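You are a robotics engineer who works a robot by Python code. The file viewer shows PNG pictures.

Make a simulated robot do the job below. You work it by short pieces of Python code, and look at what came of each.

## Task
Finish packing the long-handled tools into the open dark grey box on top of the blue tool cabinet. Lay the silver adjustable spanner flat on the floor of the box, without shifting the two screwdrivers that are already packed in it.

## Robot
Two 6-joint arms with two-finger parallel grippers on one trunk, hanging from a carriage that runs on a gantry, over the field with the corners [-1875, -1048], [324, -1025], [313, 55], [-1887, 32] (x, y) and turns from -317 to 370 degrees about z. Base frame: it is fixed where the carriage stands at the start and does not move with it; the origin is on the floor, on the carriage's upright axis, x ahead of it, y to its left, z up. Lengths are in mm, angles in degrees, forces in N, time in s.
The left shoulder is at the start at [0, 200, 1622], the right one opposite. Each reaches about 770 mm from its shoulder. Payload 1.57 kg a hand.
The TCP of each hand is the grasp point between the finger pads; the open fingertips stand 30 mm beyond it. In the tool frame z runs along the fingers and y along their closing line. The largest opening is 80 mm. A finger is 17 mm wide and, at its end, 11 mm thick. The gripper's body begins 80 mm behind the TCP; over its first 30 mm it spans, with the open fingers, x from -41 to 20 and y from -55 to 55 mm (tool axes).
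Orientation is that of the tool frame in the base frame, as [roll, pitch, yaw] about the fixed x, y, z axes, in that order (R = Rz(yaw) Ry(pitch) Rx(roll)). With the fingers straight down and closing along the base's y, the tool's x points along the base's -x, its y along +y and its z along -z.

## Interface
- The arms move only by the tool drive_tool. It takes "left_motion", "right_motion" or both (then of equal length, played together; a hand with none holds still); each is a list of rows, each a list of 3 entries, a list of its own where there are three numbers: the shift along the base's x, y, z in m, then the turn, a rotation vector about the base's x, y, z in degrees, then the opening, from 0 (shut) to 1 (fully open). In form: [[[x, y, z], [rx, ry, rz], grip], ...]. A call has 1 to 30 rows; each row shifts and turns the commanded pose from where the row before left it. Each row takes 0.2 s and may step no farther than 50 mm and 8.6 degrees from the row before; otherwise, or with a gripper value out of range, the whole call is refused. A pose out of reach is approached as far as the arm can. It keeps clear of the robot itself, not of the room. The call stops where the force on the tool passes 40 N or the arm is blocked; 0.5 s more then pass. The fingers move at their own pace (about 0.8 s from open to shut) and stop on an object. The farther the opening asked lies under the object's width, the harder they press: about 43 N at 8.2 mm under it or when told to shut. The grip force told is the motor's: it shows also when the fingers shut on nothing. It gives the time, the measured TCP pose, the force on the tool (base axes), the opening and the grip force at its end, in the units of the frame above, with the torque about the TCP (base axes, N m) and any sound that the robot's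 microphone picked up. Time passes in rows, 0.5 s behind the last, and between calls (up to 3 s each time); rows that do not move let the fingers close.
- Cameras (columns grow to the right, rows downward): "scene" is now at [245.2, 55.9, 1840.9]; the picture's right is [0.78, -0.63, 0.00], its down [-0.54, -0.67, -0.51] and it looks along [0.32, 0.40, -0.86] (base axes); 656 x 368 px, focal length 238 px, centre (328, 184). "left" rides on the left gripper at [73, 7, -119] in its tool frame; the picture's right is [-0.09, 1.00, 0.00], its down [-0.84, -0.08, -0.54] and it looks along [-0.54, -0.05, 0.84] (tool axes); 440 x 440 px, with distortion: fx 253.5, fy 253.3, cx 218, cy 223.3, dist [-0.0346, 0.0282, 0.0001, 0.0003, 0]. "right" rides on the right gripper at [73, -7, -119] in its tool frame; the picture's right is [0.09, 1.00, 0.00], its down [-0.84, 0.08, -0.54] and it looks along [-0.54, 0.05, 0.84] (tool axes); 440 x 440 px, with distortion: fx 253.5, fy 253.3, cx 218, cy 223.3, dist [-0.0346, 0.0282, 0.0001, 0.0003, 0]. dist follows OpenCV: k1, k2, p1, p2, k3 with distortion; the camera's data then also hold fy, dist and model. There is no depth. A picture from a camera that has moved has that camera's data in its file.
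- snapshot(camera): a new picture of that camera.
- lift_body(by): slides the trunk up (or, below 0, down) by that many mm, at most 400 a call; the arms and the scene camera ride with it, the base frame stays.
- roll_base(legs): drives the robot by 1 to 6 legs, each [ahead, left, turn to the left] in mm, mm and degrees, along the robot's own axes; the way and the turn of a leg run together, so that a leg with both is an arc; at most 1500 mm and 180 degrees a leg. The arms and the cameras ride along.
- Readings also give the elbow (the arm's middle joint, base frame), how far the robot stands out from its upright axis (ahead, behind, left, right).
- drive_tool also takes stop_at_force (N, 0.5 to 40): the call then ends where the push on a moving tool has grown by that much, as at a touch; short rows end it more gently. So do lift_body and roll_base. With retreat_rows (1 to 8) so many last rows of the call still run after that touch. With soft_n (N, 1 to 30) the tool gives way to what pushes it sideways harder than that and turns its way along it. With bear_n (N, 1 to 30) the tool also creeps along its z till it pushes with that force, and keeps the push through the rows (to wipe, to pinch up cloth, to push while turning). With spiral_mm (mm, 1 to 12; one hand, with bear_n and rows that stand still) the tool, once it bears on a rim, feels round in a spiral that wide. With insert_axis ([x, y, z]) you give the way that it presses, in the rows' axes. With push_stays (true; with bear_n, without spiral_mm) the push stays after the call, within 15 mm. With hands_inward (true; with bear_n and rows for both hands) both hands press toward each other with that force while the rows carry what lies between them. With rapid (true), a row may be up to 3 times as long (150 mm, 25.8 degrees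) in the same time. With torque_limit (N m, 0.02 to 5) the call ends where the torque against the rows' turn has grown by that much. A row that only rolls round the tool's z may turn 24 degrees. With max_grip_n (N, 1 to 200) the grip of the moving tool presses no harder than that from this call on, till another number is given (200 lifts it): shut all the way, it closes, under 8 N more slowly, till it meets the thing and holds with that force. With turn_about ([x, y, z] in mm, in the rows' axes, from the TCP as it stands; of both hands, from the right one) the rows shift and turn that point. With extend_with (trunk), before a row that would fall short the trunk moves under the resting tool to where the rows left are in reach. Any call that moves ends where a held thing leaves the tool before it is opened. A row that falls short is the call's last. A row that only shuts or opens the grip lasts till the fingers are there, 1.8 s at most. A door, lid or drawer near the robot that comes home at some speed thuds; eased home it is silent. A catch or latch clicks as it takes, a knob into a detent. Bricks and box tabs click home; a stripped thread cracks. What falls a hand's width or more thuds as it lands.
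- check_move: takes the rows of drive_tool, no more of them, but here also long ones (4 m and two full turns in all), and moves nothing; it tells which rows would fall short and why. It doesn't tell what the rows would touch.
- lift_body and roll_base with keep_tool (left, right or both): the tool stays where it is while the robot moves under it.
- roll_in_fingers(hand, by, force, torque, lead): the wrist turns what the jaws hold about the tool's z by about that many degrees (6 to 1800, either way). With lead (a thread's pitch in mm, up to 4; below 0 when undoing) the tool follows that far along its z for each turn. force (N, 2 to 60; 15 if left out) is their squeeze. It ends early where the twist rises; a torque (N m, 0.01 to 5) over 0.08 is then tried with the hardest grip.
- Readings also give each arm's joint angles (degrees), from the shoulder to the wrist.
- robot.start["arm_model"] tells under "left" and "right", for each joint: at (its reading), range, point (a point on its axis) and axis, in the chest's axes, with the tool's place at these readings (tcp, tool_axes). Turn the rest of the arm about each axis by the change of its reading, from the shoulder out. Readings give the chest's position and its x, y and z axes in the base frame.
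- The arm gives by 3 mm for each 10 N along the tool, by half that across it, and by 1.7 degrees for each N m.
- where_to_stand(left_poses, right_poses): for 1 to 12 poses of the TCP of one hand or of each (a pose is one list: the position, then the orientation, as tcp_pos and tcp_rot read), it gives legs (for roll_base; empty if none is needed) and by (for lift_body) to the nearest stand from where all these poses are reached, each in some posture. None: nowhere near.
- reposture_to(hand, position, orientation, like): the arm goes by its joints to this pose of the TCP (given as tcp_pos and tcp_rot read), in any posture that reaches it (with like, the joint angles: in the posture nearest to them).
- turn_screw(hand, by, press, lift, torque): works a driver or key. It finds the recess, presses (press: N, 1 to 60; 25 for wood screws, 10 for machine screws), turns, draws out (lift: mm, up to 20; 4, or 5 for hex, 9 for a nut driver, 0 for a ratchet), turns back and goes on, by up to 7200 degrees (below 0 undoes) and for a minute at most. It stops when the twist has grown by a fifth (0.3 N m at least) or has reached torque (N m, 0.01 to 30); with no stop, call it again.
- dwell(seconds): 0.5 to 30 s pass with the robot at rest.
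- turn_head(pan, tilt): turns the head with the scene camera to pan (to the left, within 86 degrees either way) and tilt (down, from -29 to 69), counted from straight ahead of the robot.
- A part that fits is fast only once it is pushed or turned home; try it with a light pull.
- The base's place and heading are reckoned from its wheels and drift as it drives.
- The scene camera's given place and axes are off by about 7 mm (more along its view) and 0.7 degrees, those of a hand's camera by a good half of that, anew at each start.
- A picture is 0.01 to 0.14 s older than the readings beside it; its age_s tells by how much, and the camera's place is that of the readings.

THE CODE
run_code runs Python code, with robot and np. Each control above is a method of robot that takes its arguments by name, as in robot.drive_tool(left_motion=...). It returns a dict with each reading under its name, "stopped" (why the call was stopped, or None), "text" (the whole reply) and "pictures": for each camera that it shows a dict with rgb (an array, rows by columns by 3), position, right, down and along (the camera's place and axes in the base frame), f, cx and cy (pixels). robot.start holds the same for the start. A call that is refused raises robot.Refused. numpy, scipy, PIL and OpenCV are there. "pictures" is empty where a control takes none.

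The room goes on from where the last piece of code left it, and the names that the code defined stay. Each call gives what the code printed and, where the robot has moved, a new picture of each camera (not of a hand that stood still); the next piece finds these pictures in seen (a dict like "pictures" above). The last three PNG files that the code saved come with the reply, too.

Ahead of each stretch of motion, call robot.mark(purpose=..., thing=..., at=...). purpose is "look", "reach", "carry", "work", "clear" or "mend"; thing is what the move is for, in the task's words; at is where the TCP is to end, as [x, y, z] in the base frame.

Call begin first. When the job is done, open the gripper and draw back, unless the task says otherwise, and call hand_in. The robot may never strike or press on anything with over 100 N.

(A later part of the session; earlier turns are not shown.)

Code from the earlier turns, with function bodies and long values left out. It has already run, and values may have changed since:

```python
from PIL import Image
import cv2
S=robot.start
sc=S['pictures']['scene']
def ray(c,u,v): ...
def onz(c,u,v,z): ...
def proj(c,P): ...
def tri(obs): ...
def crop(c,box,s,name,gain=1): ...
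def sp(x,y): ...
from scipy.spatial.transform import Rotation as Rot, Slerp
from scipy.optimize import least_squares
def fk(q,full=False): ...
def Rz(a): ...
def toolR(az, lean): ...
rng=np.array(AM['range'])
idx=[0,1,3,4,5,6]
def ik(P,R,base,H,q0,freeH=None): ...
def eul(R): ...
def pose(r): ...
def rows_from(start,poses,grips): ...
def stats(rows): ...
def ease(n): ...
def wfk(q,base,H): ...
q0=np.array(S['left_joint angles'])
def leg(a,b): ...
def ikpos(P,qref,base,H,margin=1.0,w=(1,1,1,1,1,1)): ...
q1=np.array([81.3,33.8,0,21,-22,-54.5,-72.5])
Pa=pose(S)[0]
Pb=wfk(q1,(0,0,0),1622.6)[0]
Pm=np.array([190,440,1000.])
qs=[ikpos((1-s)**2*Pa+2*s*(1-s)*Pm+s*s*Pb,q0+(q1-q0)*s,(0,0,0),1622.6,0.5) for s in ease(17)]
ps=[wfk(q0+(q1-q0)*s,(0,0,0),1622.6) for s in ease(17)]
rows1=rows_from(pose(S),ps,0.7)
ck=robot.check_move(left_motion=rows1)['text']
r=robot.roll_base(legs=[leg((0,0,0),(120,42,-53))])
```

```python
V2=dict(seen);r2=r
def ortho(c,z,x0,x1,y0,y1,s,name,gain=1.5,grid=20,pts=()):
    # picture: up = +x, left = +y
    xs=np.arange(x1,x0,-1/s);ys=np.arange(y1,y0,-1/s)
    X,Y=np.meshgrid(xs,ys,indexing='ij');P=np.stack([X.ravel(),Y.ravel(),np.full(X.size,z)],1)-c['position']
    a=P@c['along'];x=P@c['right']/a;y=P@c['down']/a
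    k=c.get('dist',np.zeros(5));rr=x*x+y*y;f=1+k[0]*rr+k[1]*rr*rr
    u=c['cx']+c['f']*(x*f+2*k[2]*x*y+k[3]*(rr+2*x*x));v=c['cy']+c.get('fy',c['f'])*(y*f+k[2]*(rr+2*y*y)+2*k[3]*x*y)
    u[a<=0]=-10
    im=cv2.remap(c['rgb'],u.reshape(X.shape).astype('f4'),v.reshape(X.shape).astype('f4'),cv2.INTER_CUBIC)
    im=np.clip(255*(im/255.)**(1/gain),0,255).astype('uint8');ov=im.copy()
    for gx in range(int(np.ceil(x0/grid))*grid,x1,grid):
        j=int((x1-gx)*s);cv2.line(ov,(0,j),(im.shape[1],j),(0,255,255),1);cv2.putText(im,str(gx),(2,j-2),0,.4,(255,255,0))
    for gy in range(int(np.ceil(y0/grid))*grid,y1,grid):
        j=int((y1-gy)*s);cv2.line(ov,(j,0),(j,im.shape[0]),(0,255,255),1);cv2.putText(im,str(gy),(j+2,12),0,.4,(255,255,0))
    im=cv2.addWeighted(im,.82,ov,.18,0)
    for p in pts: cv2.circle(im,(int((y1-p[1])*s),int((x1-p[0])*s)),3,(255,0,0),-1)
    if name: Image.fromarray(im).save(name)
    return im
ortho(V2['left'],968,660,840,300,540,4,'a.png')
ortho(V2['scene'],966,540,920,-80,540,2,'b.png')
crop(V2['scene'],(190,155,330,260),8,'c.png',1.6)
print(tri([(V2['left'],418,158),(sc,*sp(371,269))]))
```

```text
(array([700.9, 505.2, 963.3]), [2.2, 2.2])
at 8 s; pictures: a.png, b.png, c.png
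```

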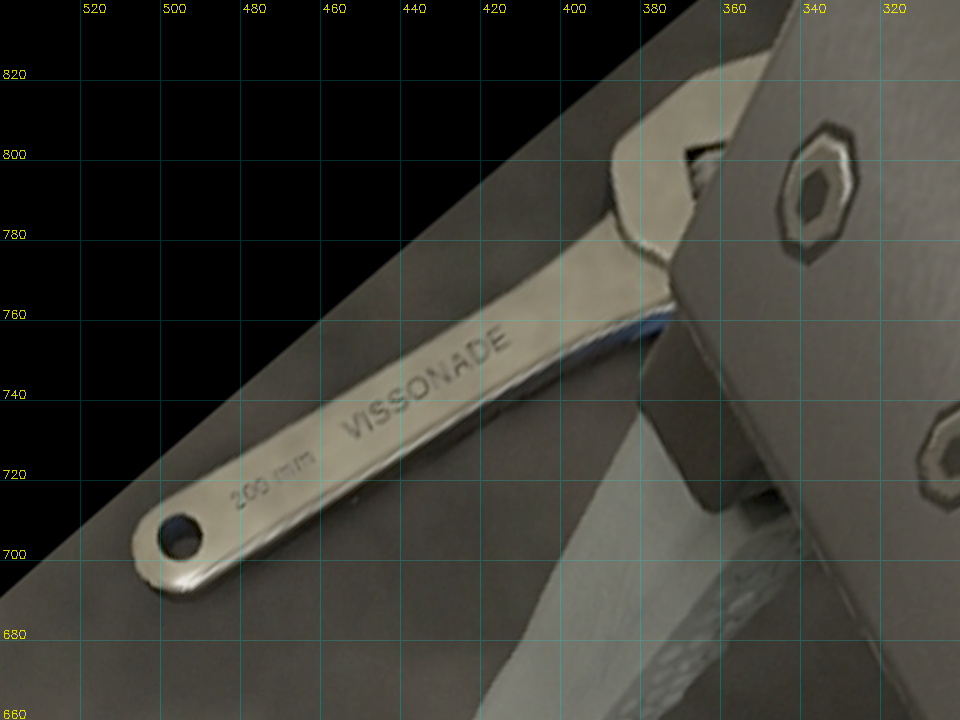

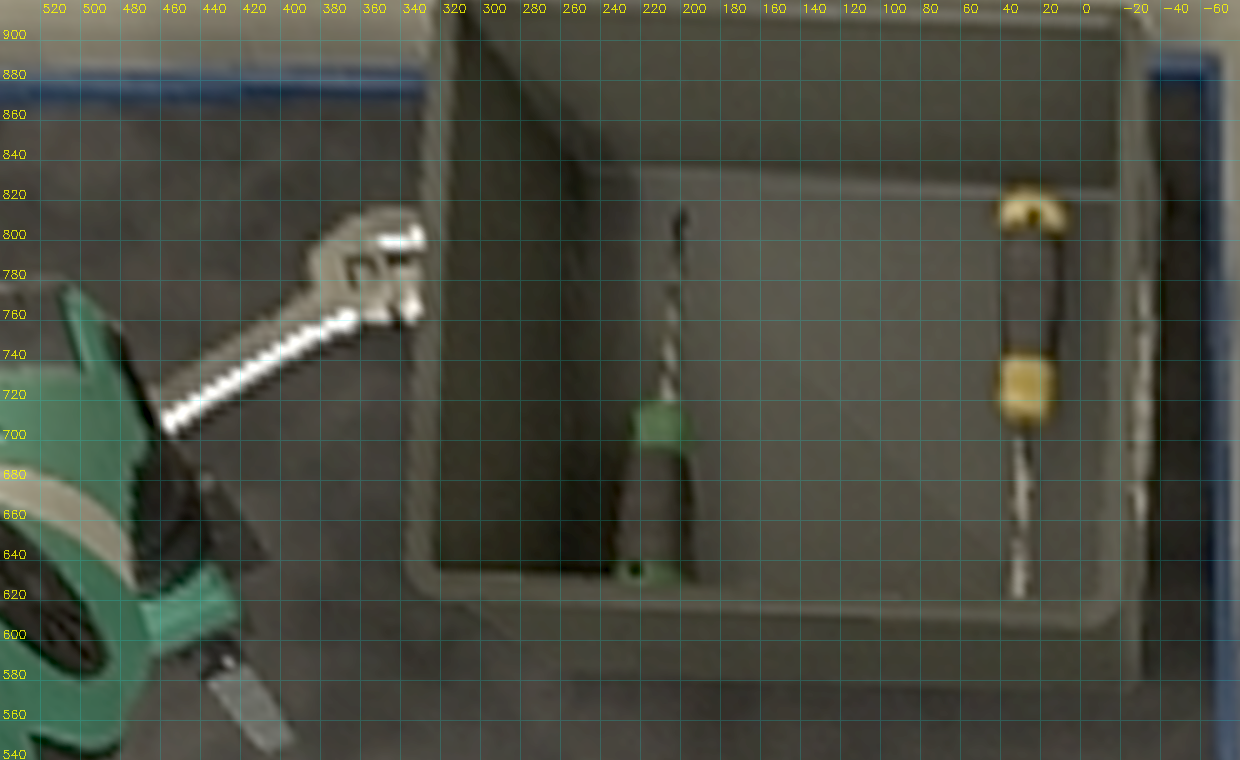

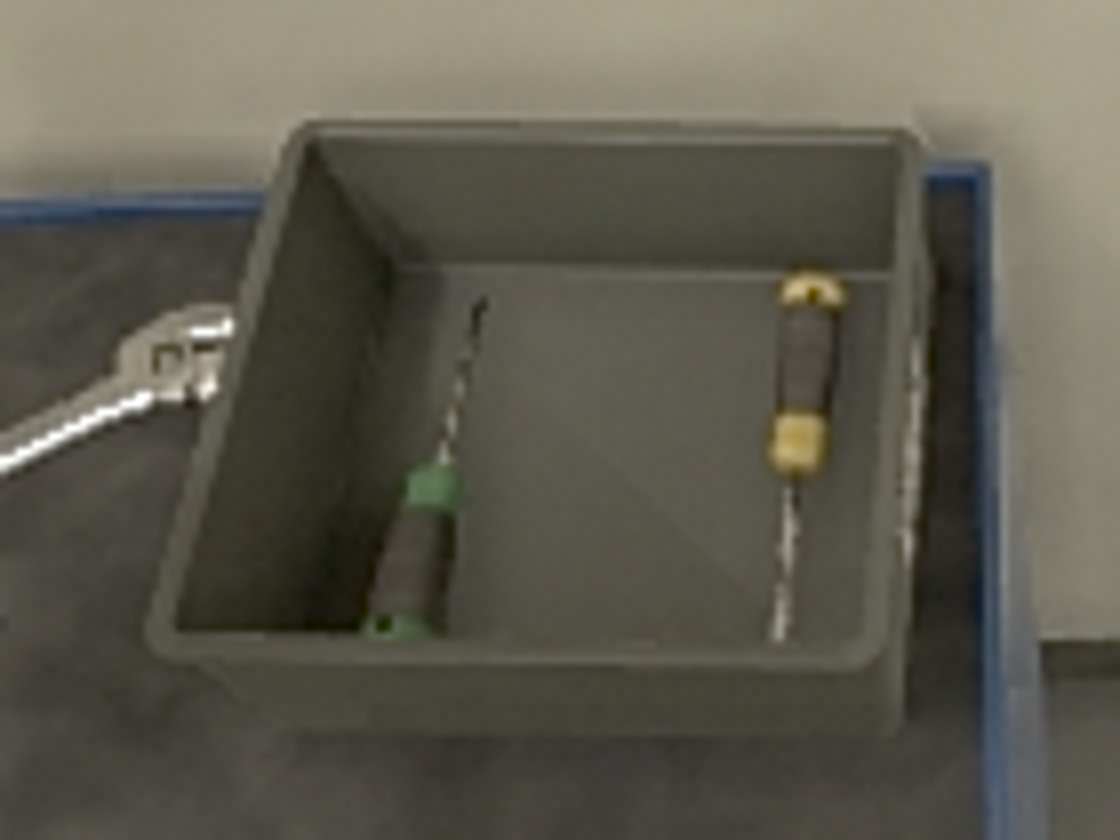

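```python
robot.mark(purpose="reach",thing="silver adjustable spanner",at=[763,398,995])
r=robot.roll_base(legs=[leg((120.5,43.5,-52.7),(308,49,-52.7))]);print(r['text'])
```

```text
time_s: 9.4
left_tcp_pos: [765.2, 408.7, 1025.8]
left_tcp_rot: [176.4, -17.5, 123.5]
left_force: [-1.3, -0.3, 0.1]
left_moment: [0.02, 0.0, -0.02]
left_width: 55.9
left_grasp_force: 0.1
left_joint angles: [81.3, 34.3, 0.0, 20.0, -22.0, -54.2, -72.5]
left_elbow: [641.8, 261.0, 1404.4]
right_tcp_pos: [473.4, -245.4, 1012.0]
right_tcp_rot: [179.9, 0.0, 127.3]
right_force: [0.1, -0.4, -0.2]
right_moment: [-0.02, 0.02, 0.01]
right_width: 80.1
right_grasp_force: 0.0
right_joint angles: [-24.9, 33.4, 0.0, 21.3, 0.0, -54.8, 24.9]
right_elbow: [319.6, -165.1, 1404.1]
trunk travel left (down, up): [-635.0, 1.0]
robot x, y, heading: [309.4, 50.2, -52.6]
stands out: [382.0, 94.0, 626.0, 283.0]
chest position: [307.9, 46.2, 1635.9]
chest axes: [[0.6057, -0.7957, 0.0], [0.7957, 0.6057, 0.0], [0.0, 0.0, 1.0]]
head pan, tilt: [51.0, 59.1]
at 9 s; pictures: scene, right, left
```

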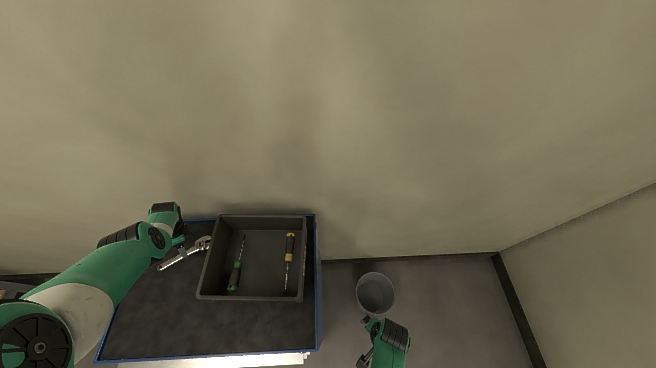

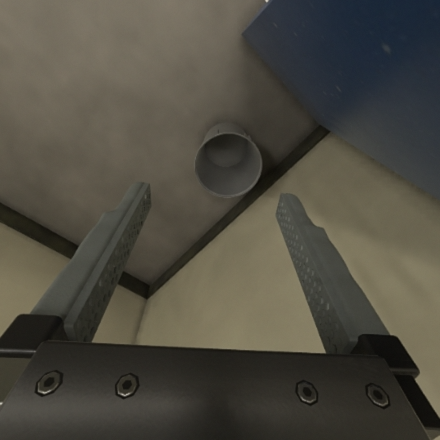

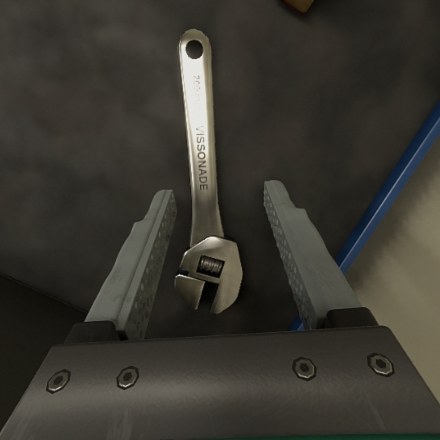

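```python
V3=dict(seen);r3=r
crop(V3['left'],(140,10,300,330),4,'a.png',1.3)
crop(V2['left'],(340,140,440,400),5,'b.png',1.3)
crop(V3['scene'],(180,200,325,315),8,'c.png',1.7)
print({a:b for a,b in V3['left'].items() if a!='rgb'},V2['left']['position'],V3['scene']['position'],V2['scene']['position'])
P,R=pose(r3)
for y in (-28,28):
    print(proj(V3['left'],[P+R@np.array([x,y,30]) for x in (-8.5,0,8.5)]))
```

```text
{'position': array([ 744.7,  436.6, 1163. ]), 'right': array([0.9, 0.5, 0. ]), 'down': array([ 0.4, -0.9,  0.3]), 'along': array([ 0.2, -0.2, -1. ]), 'f': 253.5, 'cx': 218.0, 'cy': 223.3, 'fy': 253.3, 'dist': array([-0.,  0.,  0.,  0.,  0.]), 'model': 'radial', 'age_s': 0.048} [ 557.4  433.6 1161.8] [ 500.5 -113.9 1853.8] [ 313.4 -118.3 1853.8]
[[179.  208.7]
 [176.8 197.6]
 [174.5 185.9]]
[[261.5 202.2]
 [261.5 190.8]
 [261.6 178.7]]
at 9 s; pictures: a.png, b.png, c.png
```

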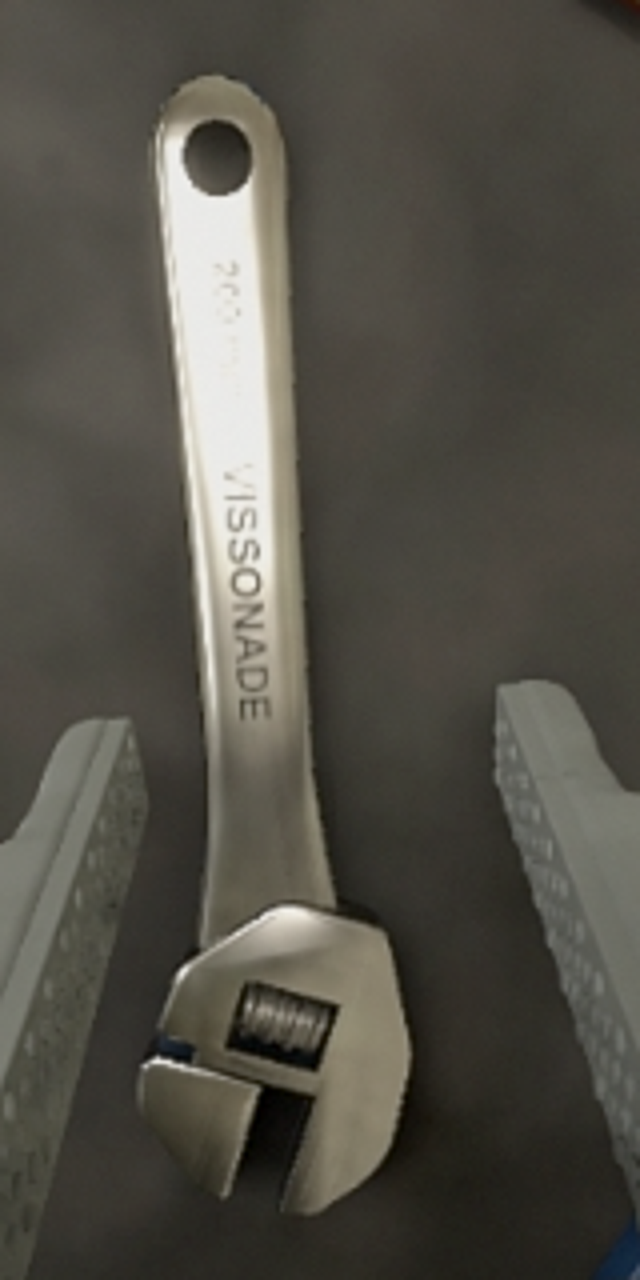

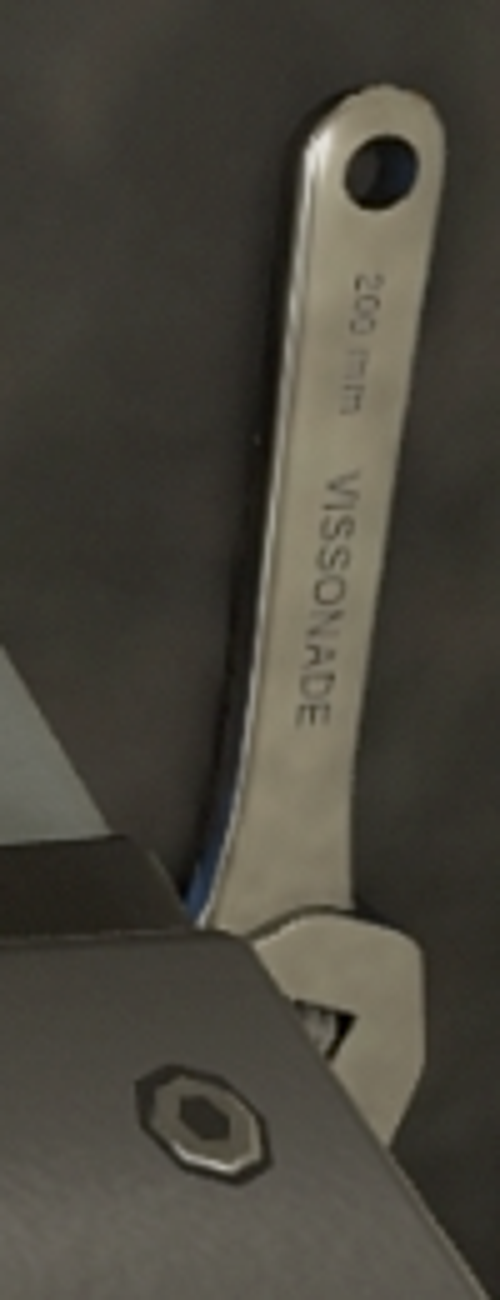

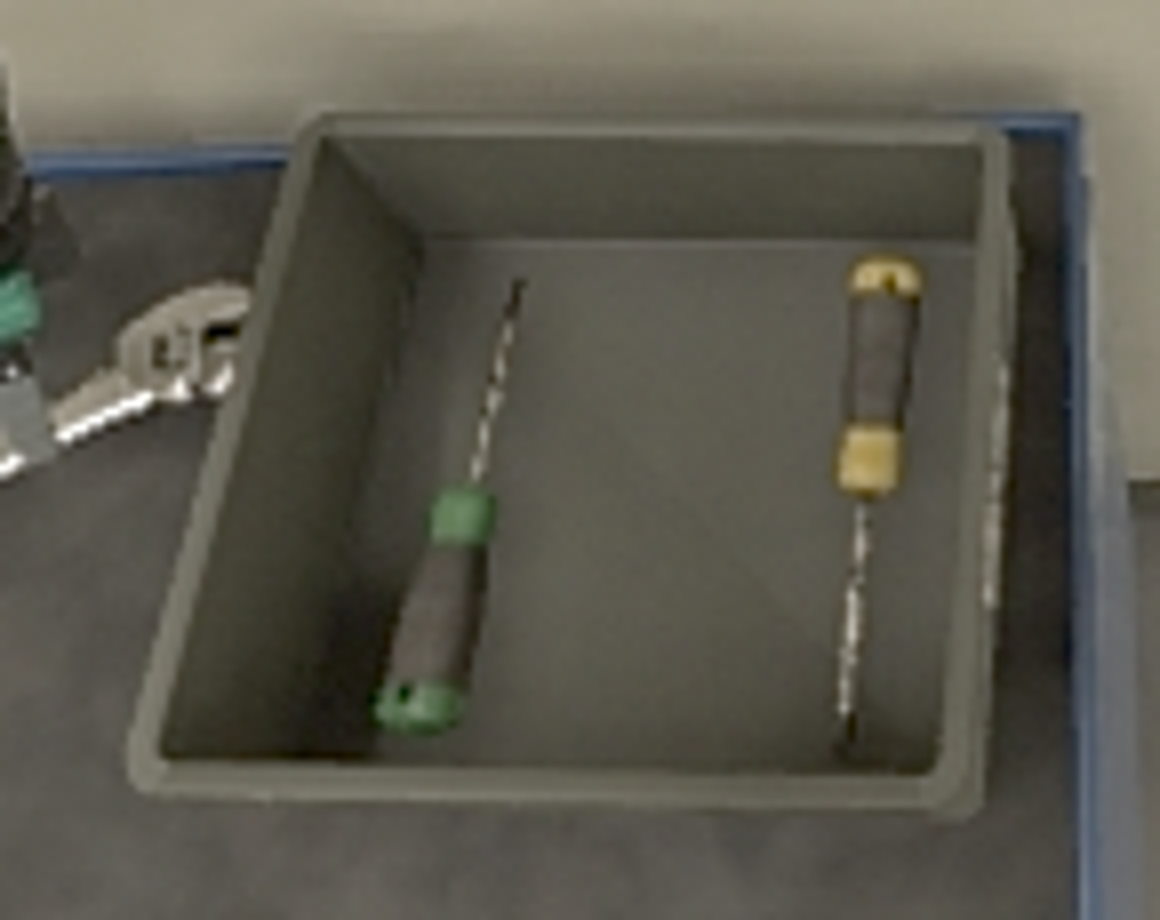

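```python
def cp(c,x0,y0,s): return lambda x,y:(c,x0+(x+.5)/s-.5,y0+(y+.5)/s-.5)
A=cp(V3['left'],140,10,4);B=cp(V2['left'],340,140,5)
for n,a,b in [('hole',(217,157),(381,172)),('2',(226,269),(370,282)),('O',(246,581),(327,585)),('E',(255,710),(313,714)),('win',(338,1000),(357,1017)),('headcorner',(386,930),(419,939))]:
    print(n,tri([A(*a),B(*b)]))
C0=cp(sc,270,110,5);C2=cp(V2['scene'],190,155,8);C3=cp(V3['scene'],180,200,8)
for n,a,b,c in [('rim in FL',(488,450),(174,630),(160,757)),('rim in BL',(724,280),(310,138),(324,135)),('rim in BR',(1042,563),(897,146),(985,145)),('rim in FR',(790,782),(860,650),(932,775)),
  ('floor BL',(688,365),(393,262),(424,238)),('green',(617,484),(433,486),(462,514)),('yel',(812,640),(798,443),(869,460)),('gtip',(714,420),(484,297),(521,279)),('cabBR',(1052,600),(990,163),(1080,113))]:
    print(n,tri([C0(*a),C2(*b),C3(*c)]),tri([C2(*b),C3(*c)]))
ortho(V3['left'],968,660,840,300,540,4,'a.png',pts=[P+30*R[:,2]])
ortho(V3['scene'],968,660,840,300,540,4,'b.png')
```

```text
hole (array([704.3, 494. , 969.7]), [0.6, 0.6])
2 (array([713.2, 479.4, 970.4]), [0.7, 0.7])
O (array([739.5, 435. , 970.8]), [1.1, 1.1])
E (array([751.6, 414.9, 971.9]), [1.2, 1.2])
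win (array([791.7, 371.3, 977.2]), [0.6, 0.6])
headcorner (array([793.6, 388.4, 975.4]), [1.0, 1.0])
rim in FL (array([ 595.4,  266.7, 1081.1]), [4.5, 1.6, 3.0]) (array([ 593.9,  265. , 1080.5]), [0.9, 0.9])
rim in BL (array([ 848.5,  260.5, 1071.9]), [4.6, 1.6, 3.4]) (array([ 841.1,  253.2, 1082.2]), [0.5, 0.5])
rim in BR (array([ 832.4,  -31.5, 1076.2]), [3.5, 0.6, 3.8]) (array([ 827.4,  -33.7, 1083.1]), [1.9, 1.9])
rim in FR (array([ 582.5,  -18.7, 1072.3]), [7.3, 4.1, 3.3]) (array([ 580.4,  -21. , 1069.4]), [0.3, 0.3])
floor BL (array([837.5, 249.9, 969.2]), [4.0, 0.8, 3.2]) (array([833. , 245.5, 975.4]), [1.0, 1.0])
green (array([706.3, 209.5, 970.2]), [5.3, 1.8, 3.5]) (array([702. , 204.4, 977.7]), [0.5, 0.5])
yel (array([725.5,  28.3, 968.2]), [5.8, 1.9, 3.9]) (array([720.8,  24.7, 976. ]), [0.6, 0.6])
gtip (array([817.8, 201.3, 962.8]), [4.2, 1.5, 2.9]) (array([812.2, 196.1, 972.1]), [0.3, 0.3])
cabBR (array([898.4, -68.3, 960.3]), [6.3, 2.6, 3.7]) (array([893.8, -70.8, 964.2]), [0.4, 0.4])
at 9 s; pictures: a.png, b.png
```

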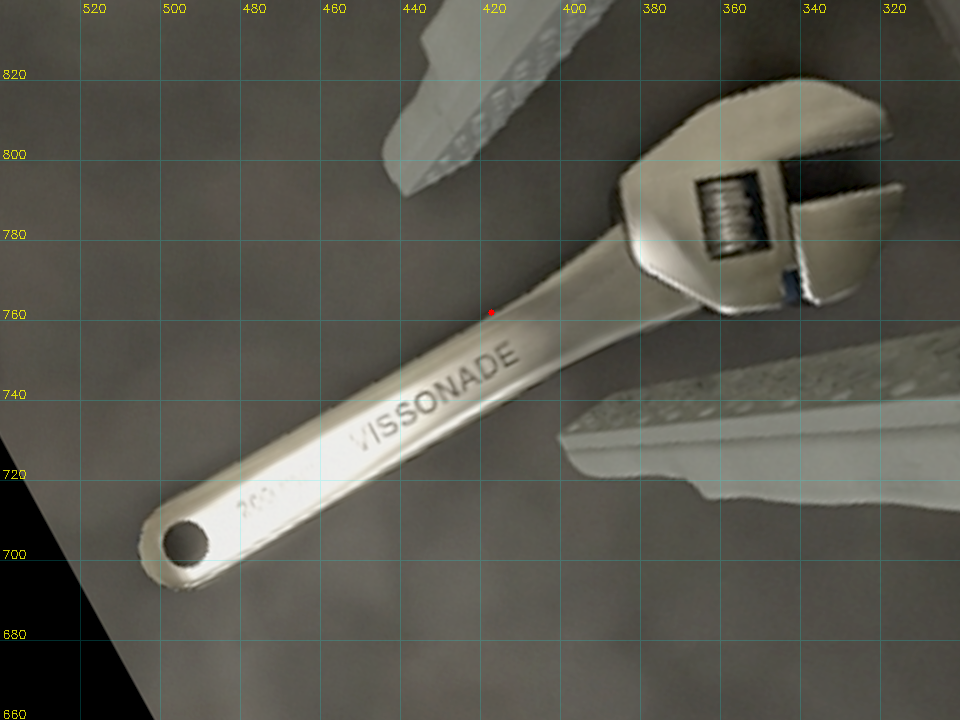

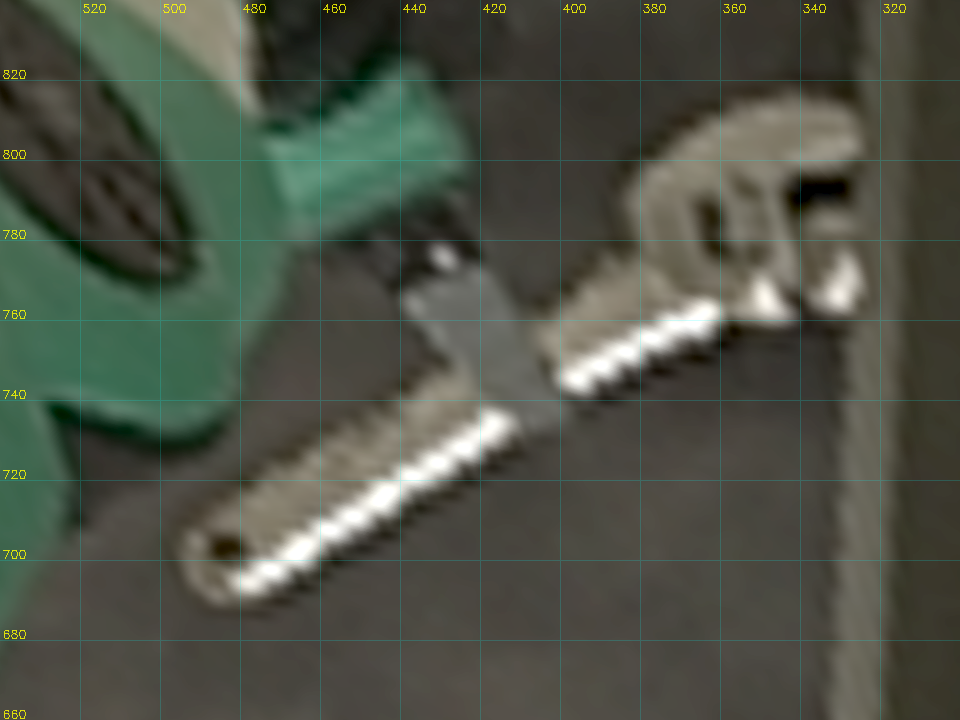

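```python
base=(307.9,46.5,-52.7);H=1635.8
qn=np.array(r3['left_joint angles']);print(wfk(qn,base,H)[0],pose(r3)[0])
for t0 in (16,17,18):
    Rp=toolR(120.5,t0);Pp=np.array([755.5,407.7,965.5])-30*Rp[:,2]
    q,h,e=ik(Pp,Rp,base,1636,qn,(1400,1636));print(t0,Pp,q,h,e)
    for dz in (0,1,2):
        rows=rows_from(pose(r3),[(Pp+[0,0,H-h+dz],Rp)],0.7)
        print(dz,Pp[2]+H-h+dz,stats(rows),robot.check_move(left_motion=rows)['text'])
```

```text
[ 765.7  408.3 1025.8] [ 765.2  408.7 1025.8]
16 [759.7 400.6 994.3] [ 81.7  36.9   0.   14.4 -20.1 -53.4 -76.1] 1606.1781656150354 0.000185838313026282
0 1023.9596852631141 (1, np.float64(10.0), np.float64(4.2)) every row is in reach
1 1024.9596852631141 (1, np.float64(9.8), np.float64(4.2)) every row is in reach
2 1025.9596852631141 (1, np.float64(9.8), np.float64(4.2)) every row is in reach
17 [760.  400.1 994.2] [ 81.   36.9   0.   14.4 -21.2 -53.9 -74.8] 1604.784903277584 0.00019485919082492273
0 1025.204239401307 (1, np.float64(10.1), np.float64(4.0)) every row is in reach
1 1026.204239401307 (1, np.float64(10.0), np.float64(4.0)) every row is in reach
2 1027.204239401307 (1, np.float64(10.1), np.float64(4.0)) every row is in reach
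18 [760.2 399.7 994. ] [ 80.4  36.9   0.   14.4 -22.3 -54.4 -73.6] 1603.272301801507 0.00020484870177958915
0 1026.5593936873477 (1, np.float64(10.3), np.float64(4.0)) every row is in reach
1 1027.5593936873477 (1, np.float64(10.4), np.float64(4.0)) every row is in reach
2 1028.5593936873477 (1, np.float64(10.6), np.float64(4.0)) every row is in reach
at 9 s; pictures: scene
```

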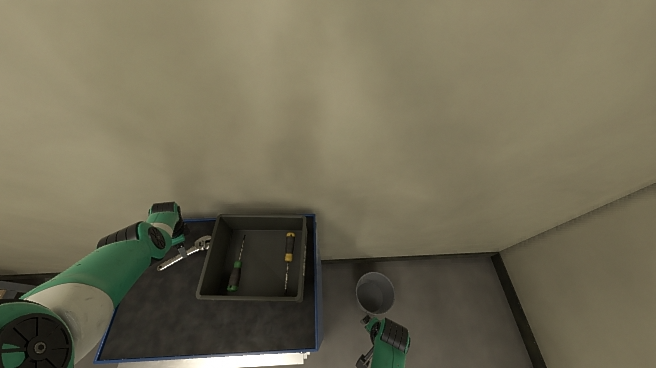

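```python
t0=18;Rp=toolR(120.5,t0);Pp=np.array([755.5,407.7,965.5])-30*Rp[:,2]
qg,hg,_=ik(Pp,Rp,base,1636,qn,(1400,1636))
out=[((217,75),970),((152,150),970),((287,150),970),((180,430),971),((297,430),971),((207,760),971),((312,760),971),((180,975),976),((140,1095),976),((225,1196),976),((300,1213),976),((385,1150),976),((410,1055),976),((386,930),976)]
W=np.array([onz(*A(*p),z) for p,z in out]);W[:,2]=962
SP=(W-Pp)@Rp
G=[[x,y,z] for x in(-8.5,8.5) for y in(-25,25) for z in(30,-10,-50)]+[[x,y,z] for x in(-41,20) for y in(-58,0,58) for z in(-80,-110)]+[[x,y,z] for x in(-45,45) for y in(-60,0,60) for z in(-140,-190)]+[[x,y,z] for x in(60,105) for y in(-25,35) for z in(-100,-145)]
G=np.array(G,float)
BC=np.array([714.,121.]);BY=-2.7
def sdbox(p,c,h):
    d=np.abs(p-c)-h;return np.linalg.norm(np.maximum(d,0),axis=1)+np.minimum(d.max(1),0)
def clear(Wp):
    p=(Wp-[BC[0],BC[1],0])@Rz(BY)
    walls=np.min([sdbox(p,[s*130,0,900],[7,156,182]) for s in(-1,1)]+[sdbox(p,[0,s*149,900],[137,7,182]) for s in(-1,1)],0)
    sd=np.minimum(sdbox(p,[0,92,970],[100,18,28]),sdbox(p,[0,-90,970],[105,18,28]))
    oth=np.minimum(910-Wp[:,0],sdbox(Wp,[750,575,990],[35,35,50]))
    return walls,sd,oth,Wp[:,2]-962
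def pts(q,H=1635.8,S_=True):
    p,r=wfk(q,base,H);return (np.r_[SP,G] if S_ else G)@r.T+p
# descent family: fingertips above the place, least lean that is in reach
def descent(tipxy,az,zs,q):
    res=[];lean=t0
    for z in zs:
        while True:
            R=toolR(az,lean);P=np.array([*tipxy,z])-30*R[:,2]
            qq,_,e=ik(P,R,base,1635.8,q)
            if e<.1 and qq[5]>-53.5:break
            lean+=.5
            if lean>70: return res
        q=qq;res.append((z,lean,q))
    return res
D=descent((708,122),-1,[969,980,990,1000,1020,1040,1060,1080,1100,1120,1140,1160,1180],np.array([37,-12,0,80,-6,-50,-160.]))
for z,l,q in D:
    w=pts(q);print(z,l,q,[round(c.min()) for c in clear(w)],w[:14].min(0),w[:14].max(0))
```

```text
969 18 [  37.5  -13.     0.    80.3   -5.7  -49.9 -162.8] [18, 44, 91, 4] [608.8  96.6 965.5] [819.4 152.  965.5]
980 18 [  37.5  -14.1    0.    84.2   -5.5  -52.8 -163.2] [18, 44, 91, 15] [608.8  96.6 976.5] [819.4 152.  976.5]
990 19.5 [  37.   -15.9    0.    87.7   -6.1  -53.1 -162.4] [18, 44, 91, 22] [609.   96.6 983.9] [819.4 152.  989.4]
1000 21.0 [  36.4  -17.6    0.    91.1   -6.8  -53.3 -161.6] [18, 44, 91, 29] [609.2  96.6 991.3] [ 819.4  152.  1002.3]
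1020 24.5 [  34.9  -21.1    0.    97.1   -8.7  -52.8 -159.4] [18, 46, 91, 43] [ 609.9   96.6 1005.3] [ 819.1  152.  1029.1]
1040 27.5 [  33.4  -24.     0.   102.6  -10.5  -52.7 -157.2] [19, 52, 92, 58] [ 610.8   96.6 1020.2] [ 818.4  151.9 1054.9]
1060 30.0 [  31.9  -26.5    0.   107.7  -12.2  -53.3 -155.4] [19, 63, 92, 74] [ 611.7   96.6 1036. ] [ 817.7  151.9 1079.7]
1080 33.0 [  29.9  -29.1    0.   112.3  -14.6  -53.  -152.6] [22, 75, 93, 89] [ 613.1   96.5 1051. ] [ 816.5  151.9 1105.5]
1100 35.5 [  28.   -31.3    0.   116.7  -16.9  -53.5 -150.1] [24, 88, 95, 105] [ 614.5   96.5 1066.8] [ 815.3  151.9 1130.2]
1120 38.5 [  25.4  -33.7    0.   120.7  -20.1  -53.3 -146.5] [25, 102, 96, 120] [ 616.3   96.5 1082. ] [ 813.6  151.9 1155.7]
1140 41.5 [  22.3  -35.8    0.   124.3  -23.9  -53.3 -142.3] [31, 116, 98, 135] [ 618.5   96.5 1097.3] [ 811.6  151.8 1181.2]
1160 45.0 [  18.   -38.1    0.   127.3  -29.3  -53.3 -136.3] [43, 130, 101, 150] [ 621.2   96.4 1111.9] [ 808.8  151.8 1207.5]
1180 50.5 [   9.5  -40.8    0.   128.6  -40.2  -53.5 -123.3] [55, 142, 106, 162] [ 626.2   96.4 1123.8] [ 803.8  151.7 1236.9]
at 9 s; pictures: none, as the robot has not moved
```

```python
from scipy.special import comb
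def bez(C,s):
    n=len(C)-1;s=np.asarray(s)[:,None];return sum(comb(n,i)*s**i*(1-s)**(n-i)*C[i] for i in range(n+1))
def plan(qa,qb,nc=4):
    ss=np.linspace(0,1,26)
    def mk(v):
        C=np.zeros((nc+2,7));C[0]=qa;C[-1]=qb;C[1:-1][:,idx]=v.reshape(nc,6);return C
    def f(v):
        Q=bez(mk(v),ss);res=[];T=[]
        for q in Q:
            w=pts(q);a,b,c,d=clear(w);T.append(w[[0,10]].ravel())
            res+=[3*max(0,31-a.min()),3*max(0,50-c.min()),3*max(0,31-d.min())]
        T=np.array(T)
        return np.r_[res,0.3*np.diff(Q,axis=0).ravel(),0.12*np.diff(T,axis=0).ravel(),0.5*np.diff(T,2,axis=0).ravel(),1.0*np.diff(Q,2,axis=0).ravel()]
    C=np.array([qa+(qb-qa)*s for s in np.linspace(0,1,nc+2)[1:-1]]);C[:,3]+=20;C[:,0]+=8
    lo=np.tile(rng[idx,0]+1.5,nc);hi=np.tile(rng[idx,1]-1.5,nc)
    s=least_squares(f,np.clip(C[:,idx].ravel(),lo+.1,hi-.1),bounds=(lo,hi),max_nfev=40)
    return mk(s.x)
qb=[q for z,l,q in D if z==1140][0]
CC=plan(qg,qb)
for q in bez(CC,np.linspace(0,1,21)):
    w=pts(q);p,r_=wfk(q,base,1635.8);print(q,p,[round(c.min()) for c in clear(w)],round(np.degrees(np.arccos((r_@Rp.T)[2,2]))))
```

```text
[ 80.4  36.9   0.   14.4 -22.3 -54.4 -73.6] [ 760.2  399.7 1026.6] [40, 93, 39, 33] 0
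[ 79.8  31.5   0.   24.1 -19.6 -54.1 -71.6] [ 771.8  392.1 1018.5] [31, 88, 47, 19] 6
[ 78.9  26.6   0.   33.4 -19.9 -54.  -70.6] [ 781.6  391.4 1019. ] [28, 89, 46, 18] 10
[ 77.8  22.1   0.   42.1 -21.7 -53.8 -70.5] [ 790.2  392.8 1025.8] [27, 91, 40, 26] 14
[ 76.4  17.9   0.   50.5 -24.  -53.7 -71.1] [ 798.   393.1 1037.1] [27, 92, 35, 36] 18
[ 74.8  14.    0.   58.4 -26.  -53.6 -72.4] [ 805.1  390.2 1051.2] [24, 92, 34, 47] 22
[ 72.9  10.2   0.   65.9 -27.3 -53.6 -74.4] [ 811.2  383.  1066.4] [22, 88, 38, 59] 26
[ 70.9   6.6   0.   73.  -27.8 -53.5 -76.8] [ 816.   371.4 1081.6] [23, 83, 41, 72] 28
[ 68.8   3.    0.   79.7 -27.4 -53.5 -79.7] [ 819.4  355.6 1096. ] [5, 78, 41, 85] 31
[ 66.4  -0.4   0.   86.  -26.3 -53.4 -83. ] [ 820.9  336.4 1109.4] [-6, 76, 43, 98] 32
[ 63.9  -3.8   0.   92.  -24.8 -53.4 -86.7] [ 820.3  314.8 1121.9] [-3, 80, 47, 109] 34
[ 61.2  -7.2   0.   97.5 -23.2 -53.4 -90.7] [ 817.3  292.  1133.4] [10, 85, 54, 120] 35
[ 58.3 -10.6   0.  102.6 -21.9 -53.4 -95.1] [ 811.8  269.1 1144.1] [24, 94, 54, 130] 35
[ 55.2 -13.9   0.  107.3 -21.1 -53.4 -99.9] [ 803.7  247.2 1154. ] [34, 102, 51, 138] 35
[  51.8  -17.2    0.   111.5  -21.1  -53.4 -104.9] [ 793.4  227.2 1163. ] [47, 109, 49, 144] 35
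[  48.1  -20.5    0.   115.2  -21.8  -53.3 -110.4] [ 781.2  209.4 1170.6] [63, 115, 50, 149] 34
[  44.   -23.7    0.   118.4  -23.3  -53.3 -116.1] [ 767.4  193.6 1176.7] [77, 120, 52, 150] 32
[  39.5  -26.9    0.   120.9  -25.   -53.3 -122.1] [ 752.4  178.8 1180.4] [89, 124, 56, 151] 31
[  34.4  -29.9    0.   122.8  -26.5  -53.3 -128.5] [ 735.6  163.3 1180.5] [92, 125, 62, 150] 29
[  28.7  -32.9    0.   124.   -26.5  -53.3 -135.3] [ 715.4  145.1 1175.3] [66, 123, 75, 144] 27
[  22.3  -35.8    0.   124.3  -23.9  -53.3 -142.3] [ 688.1  122.3 1162.5] [31, 116, 98, 135] 24
at 9 s; pictures: none, as the robot has not moved
```

```python
from scipy.interpolate import BSpline
order=[0,2,4,6,13,12,11,10,9,8,7,5,3,1,0]
SP14=SP.copy()
SP=np.array([SP14[a]+(SP14[b]-SP14[a])*s for a,b in zip(order,order[1:]) for s in np.arange(0,1,1/np.ceil(np.linalg.norm(SP14[a]-SP14[b])/10))])
def spl(C,s):
    n=len(C);k=np.r_[[0]*3,np.linspace(0,1,n-2),[1]*3];return BSpline(k,C,3)(s)
def plan(qa,qb,C):
    nc=len(C);ss=np.linspace(0,1,36)
    def mk(v):
        C=np.zeros((nc+2,7));C[0]=qa;C[-1]=qb;C[1:-1][:,idx]=v.reshape(nc,6);return C
    def f(v):
        Q=spl(mk(v),ss);res=[];T=[]
        for q in Q:
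            w=pts(q);a,b,c,d=clear(w);T.append(w[[0,len(SP)//2]].ravel())
            res+=[4*max(0,35-a.min()),3*max(0,38-c.min()),4*max(0,31-d.min())]
        T=np.array(T)
        return np.r_[res,0.3*np.diff(Q,axis=0).ravel(),0.15*np.diff(T,axis=0).ravel(),0.6*np.diff(T,2,axis=0).ravel(),1.2*np.diff(Q,2,axis=0).ravel()]
    lo=np.tile(rng[idx,0]+1.5,nc);hi=np.tile(rng[idx,1]-1.5,nc)
    s=least_squares(f,np.clip(np.array(C,float)[:,idx].ravel(),lo+.1,hi-.1),bounds=(lo,hi),max_nfev=40)
    return mk(s.x)
C0_=[[81,31,0,28,-22,-53,-73],[81,18,0,54,-21,-53,-76],[79,0,0,86,-20,-53,-82],[72,-16,0,110,-20,-53,-92],[55,-27,0,121,-21,-53,-110],[35,-33,0,125,-23,-53,-130]]
CC=plan(qg,qb,C0_)
for q in spl(CC,np.linspace(0,1,25)):
    w=pts(q);p,r_=wfk(q,base,1635.8);print(q,p,[round(c.min()) for c in clear(w)],round(np.degrees(np.arccos(min(1,(r_@Rp.T)[2,2])))))
```

```text
[ 80.4  36.9   0.   14.4 -22.3 -54.4 -73.6] [ 760.2  399.7 1026.6] [40, 93, 39, 33] 0
[ 78.9  33.2   0.   22.9 -21.5 -52.6 -72.3] [ 788.5  398.8 1027.4] [38, 94, 36, 29] 7
[ 78.2  29.2   0.   31.1 -20.8 -51.7 -71.8] [ 804.3  397.8 1029.7] [36, 96, 35, 29] 12
[ 78.   25.1   0.   38.9 -20.1 -51.5 -72. ] [ 810.9  397.4 1033. ] [34, 99, 35, 30] 16
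[ 78.2  21.1   0.   46.5 -19.5 -51.6 -72.5] [ 812.   397.2 1037.7] [33, 100, 34, 34] 19
[ 78.4  17.1   0.   53.9 -18.9 -51.7 -73.3] [ 811.1  396.7 1044.6] [32, 102, 34, 40] 23
[ 78.5  13.3   0.   61.1 -18.3 -51.8 -74. ] [ 810.4  395.6 1054.4] [32, 103, 34, 49] 26
[ 78.5   9.7   0.   68.1 -17.8 -51.7 -74.8] [ 809.9  393.7 1066.7] [33, 106, 35, 61] 29
[ 78.4   6.3   0.   74.8 -17.6 -51.5 -75.7] [ 809.1  391.  1081. ] [38, 110, 36, 76] 32
[ 78.    3.    0.   81.2 -17.6 -51.3 -76.8] [ 807.6  387.4 1096.8] [40, 116, 38, 93] 35
[ 77.5  -0.3   0.   87.2 -17.9 -51.  -78.2] [ 805.   383.1 1113.3] [36, 122, 42, 111] 38
[ 76.7  -3.4   0.   92.9 -18.7 -50.8 -79.8] [ 801.3  377.7 1129.9] [34, 128, 48, 127] 40
[ 75.6  -6.5   0.   98.2 -19.6 -50.6 -81.9] [ 796.5  370.3 1145.4] [37, 133, 55, 140] 42
[ 74.1  -9.5   0.  103.  -20.5 -50.5 -84.4] [ 791.   360.3 1158.8] [40, 136, 64, 150] 42
[ 72.2 -12.5   0.  107.2 -21.3 -50.6 -87.6] [ 784.8  346.9 1169.1] [42, 136, 75, 158] 43
[ 69.6 -15.5   0.  110.7 -21.8 -50.8 -91.4] [ 777.8  329.9 1175.1] [41, 133, 86, 161] 42
[ 66.5 -18.4   0.  113.7 -22.  -51.2 -95.9] [ 769.9  309.5 1177.3] [41, 128, 100, 161] 40
[  62.7  -21.3    0.   116.1  -22.1  -51.7 -101. ] [ 761.1  287.  1176.6] [43, 122, 105, 158] 38
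[  58.4  -24.1    0.   118.1  -22.1  -52.2 -106.4] [ 751.5  263.2 1174.2] [50, 118, 100, 154] 35
[  53.5  -26.7    0.   119.7  -22.3  -52.6 -112.2] [ 741.2  239.1 1171.2] [53, 113, 95, 148] 32
[  48.1  -29.1    0.   121.   -22.7  -52.8 -118.1] [ 730.7  215.4 1168.4] [58, 111, 92, 143] 30
[  42.1  -31.3    0.   122.   -23.3  -52.8 -124.1] [ 720.2  192.1 1166.2] [70, 110, 88, 140] 27
[  35.8  -33.2    0.   122.9  -23.8  -52.9 -130.2] [ 709.7  169.1 1164.5] [59, 111, 86, 137] 26
[  29.1  -34.7    0.   123.6  -24.1  -53.  -136.3] [ 699.1  146.  1163.3] [44, 115, 90, 136] 24
[  22.3  -35.8    0.   124.3  -23.9  -53.3 -142.3] [ 688.1  122.3 1162.5] [31, 116, 98, 135] 24
at 9 s; pictures: none, as the robot has not moved
```

```python
def line(a,b,ss):
    sl=Slerp([0,1],Rot.from_matrix([a[1],b[1]]));return [(a[0]+(b[0]-a[0])*s,sl(min(1,s)).as_matrix()) for s in ss]
robot.mark(purpose="reach",thing="silver adjustable spanner",at=[760,400,994])
rows=rows_from(pose(r3),line(pose(r3),(np.array([Pp[0],Pp[1],1027.3]),Rp),[.5,1]),0.55)
r=robot.drive_tool(left_motion=rows);print(r['left_tcp_pos'],r['left_tcp_rot'],r['left_joint angles'],r['stopped'])
if np.linalg.norm(pose(r)[0][:2]-Pp[:2])<3:
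    r=robot.lift_body(by=float(994.3-pose(r)[0][2]),stop_at_force=4);print(r['text'])
```

```text
[760.0, 400.5, 1026.5] [179.9, -18.1, 120.6] [80.1, 39.1, 0.0, 9.5, -23.3, -51.9, -71.9] None
time_s: 13.3
left_tcp_pos: [760.3, 400.9, 994.8]
left_tcp_rot: [179.9, -18.1, 120.6]
left_force: [0.4, 0.5, -0.1]
left_moment: [-0.02, 0.0, 0.02]
left_width: 44.0
left_grasp_force: 0.0
left_joint angles: [80.2, 38.5, 0.0, 10.7, -23.1, -52.5, -72.2]
left_elbow: [659.3, 268.8, 1387.7]
right_tcp_pos: [474.8, -244.8, 980.8]
right_tcp_rot: [179.9, 0.0, 127.3]
right_force: [-0.3, -0.4, 0.0]
right_moment: [0.03, 0.03, 0.04]
right_width: 80.1
right_grasp_force: 0.0
right_joint angles: [-24.8, 33.4, 0.0, 21.4, 0.0, -54.7, 24.9]
right_elbow: [321.4, -162.7, 1371.0]
trunk travel left (down, up): [-602.0, 34.0]
robot x, y, heading: [311.4, 44.8, -52.9]
stands out: [382.0, 94.0, 614.0, 283.0]
chest position: [308.4, 47.8, 1604.2]
chest axes: [[0.6057, -0.7957, 0.0], [0.7957, 0.6057, 0.0], [0.0, 0.0, 1.0]]
head pan, tilt: [51.0, 59.1]
at 13 s; pictures: scene, right, left
```

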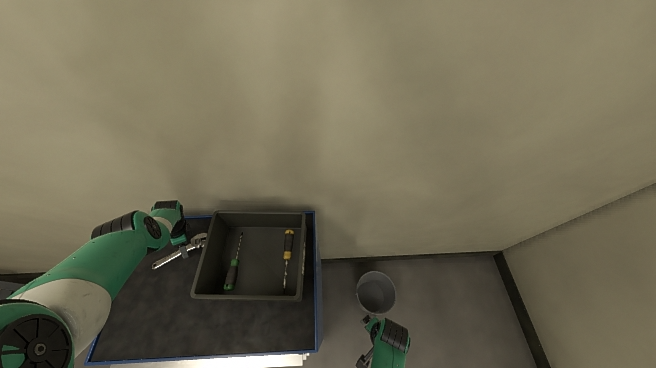

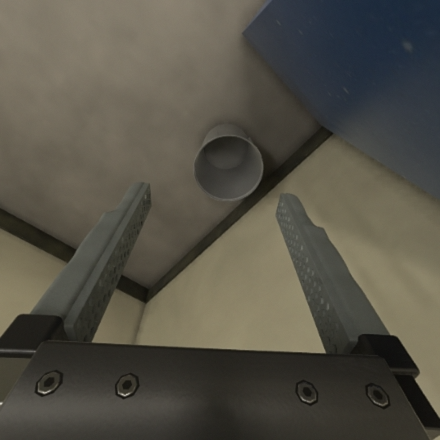

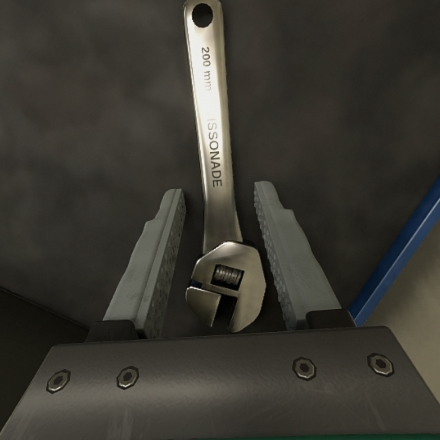

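```python
V4=dict(seen);r4=r
def bp(im):
    g=im.astype('f4').mean(2);return cv2.GaussianBlur(g,(0,0),1.5)-cv2.GaussianBlur(g,(0,0),8)
def sweep(c1,c2,box,zs):
    o=[]
    for z in zs:
        a=bp(ortho(c1,z,*box,1,None,grid=100000));b=bp(ortho(c2,z,*box,1,None,grid=100000))
        o.append(max(np.corrcoef(a[:,4:-4].ravel(),np.roll(b,k,1)[:,4:-4].ravel())[0,1] for k in range(-3,4)))
    return zs[int(np.argmax(o))],round(max(o),2)
zs=np.arange(950,975,.5)
print(sweep(V2['left'],V3['left'],(610,680,450,520),zs),sweep(V2['left'],V4['left'],(630,685,450,500),zs))
print(tri([A(217,157),(V4['left'],202,14.5),B(381,172)]),tri([A(255,710),(V4['left'],217,184.5),B(313,714)]))
P,R=pose(r4);print([P+R@np.array([x,0,30]) for x in(-8.5,8.5)])
crop(V4['left'],(140,120,310,345),5,'a.png',1.5)
```

```text
(np.float64(950.0), np.float64(0.11)) (np.float64(953.5), np.float64(0.03))
(array([704.2, 494.3, 970. ]), [1.0, 0.8, 0.3]) (array([751.5, 414.9, 972.1]), [1.2, 0.2, 1.1])
[array([759.7, 402. , 963.6]), array([751.5, 415.9, 968.9])]
at 13 s; pictures: a.png
```

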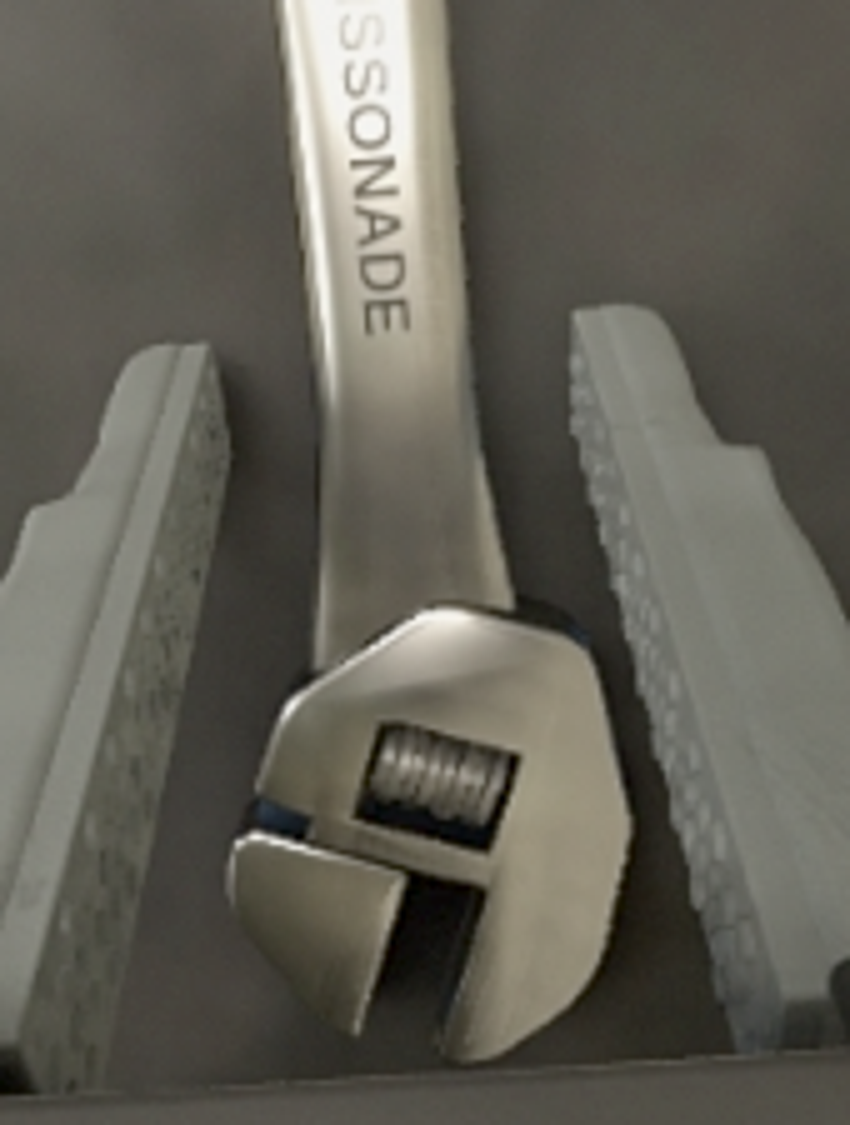

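```python
robot.mark(purpose="reach",thing="silver adjustable spanner",at=[760,400,991])
r=robot.lift_body(by=-4,stop_at_force=2.5);print(r['stopped'],r['left_tcp_pos'],r['left_force'],r['left_moment'],r['chest position'])
```

```text
the force on the tool changed by as much as was asked; the commanded pose is now the measured one [761.0, 398.9, 989.5] [-0.5, 0.0, -0.5] [0.04, -0.03, -0.04] [307.7, 46.8, 1599.6]
at 15 s; pictures: scene, right, left
```

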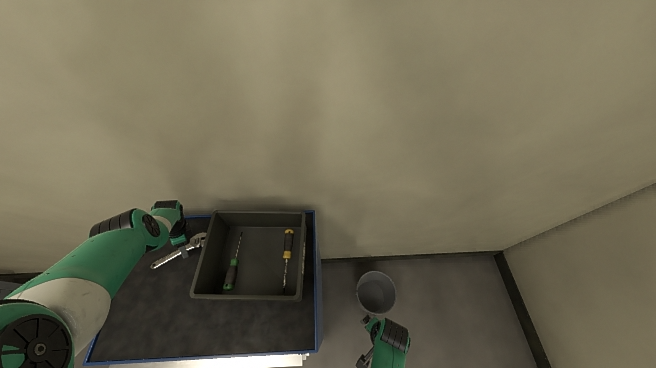

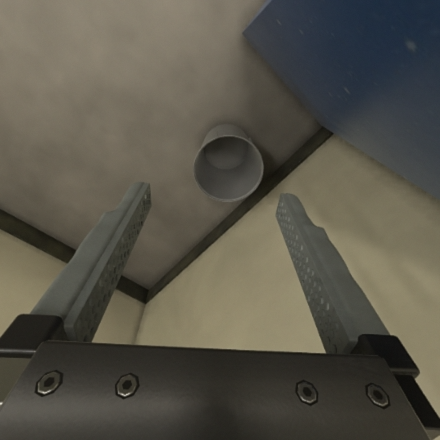

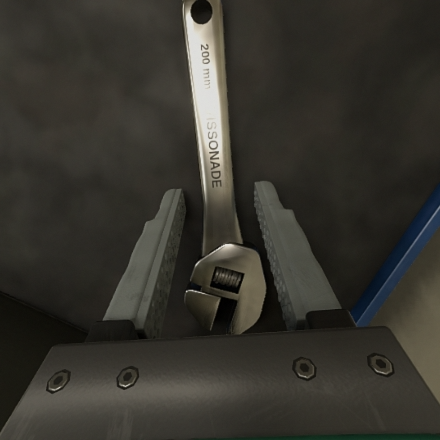

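```python
V5=dict(seen)
Z=lambda g:[[0,0,0],[0,0,0],g]
robot.mark(purpose="reach",thing="silver adjustable spanner",at=[760,400,990])
r=robot.drive_tool(left_motion=[Z(0)]);rg=r
print(r['stopped'],r['left_tcp_pos'],r['left_tcp_rot'],r['left_force'],r['left_width'],r['left_grasp_force'])
Vg=robot.snapshot(camera='left')['pictures']['left'];crop(Vg,(110,0,330,350),3,'a.png',1.4)
if 14<r['left_width']<26 and r['left_grasp_force']>30:
    robot.mark(purpose="carry",thing="silver adjustable spanner",at=[699,122,994])
    r=robot.lift_body(by=36);print(r['text'])
```

```text
None [760.9, 398.9, 989.6] [179.9, -18.2, 120.6] [-0.2, -0.3, 0.5] 21.8 43.3
time_s: 16.6
left_tcp_pos: [760.4, 399.7, 1027.5]
left_tcp_rot: [179.9, -18.1, 120.6]
left_force: [0.3, 0.1, -3.0]
left_moment: [-0.01, -0.03, -0.03]
left_width: 21.8
left_grasp_force: 42.5
left_joint angles: [80.2, 40.3, 0.0, 6.7, -23.8, -50.4, -71.0]
left_elbow: [665.3, 268.9, 1425.8]
right_tcp_pos: [473.9, -245.2, 1012.4]
right_tcp_rot: [179.9, 0.0, 127.3]
right_force: [-0.5, -0.5, -0.3]
right_moment: [-0.01, -0.02, 0.02]
right_width: 80.1
right_grasp_force: 0.1
right_joint angles: [-24.9, 33.3, 0.0, 21.6, 0.0, -54.9, 24.9]
right_elbow: [320.2, -165.0, 1401.4]
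trunk travel left (down, up): [-635.0, 1.0]
robot x, y, heading: [311.4, 44.8, -52.9]
stands out: [382.0, 94.0, 614.0, 283.0]
chest position: [308.7, 46.6, 1635.0]
chest axes: [[0.6058, -0.7957, 0.0], [0.7957, 0.6058, -0.0001], [0.0001, 0.0001, 1.0]]
head pan, tilt: [51.0, 59.1]
at 17 s; pictures: scene, right, left, a.png
```

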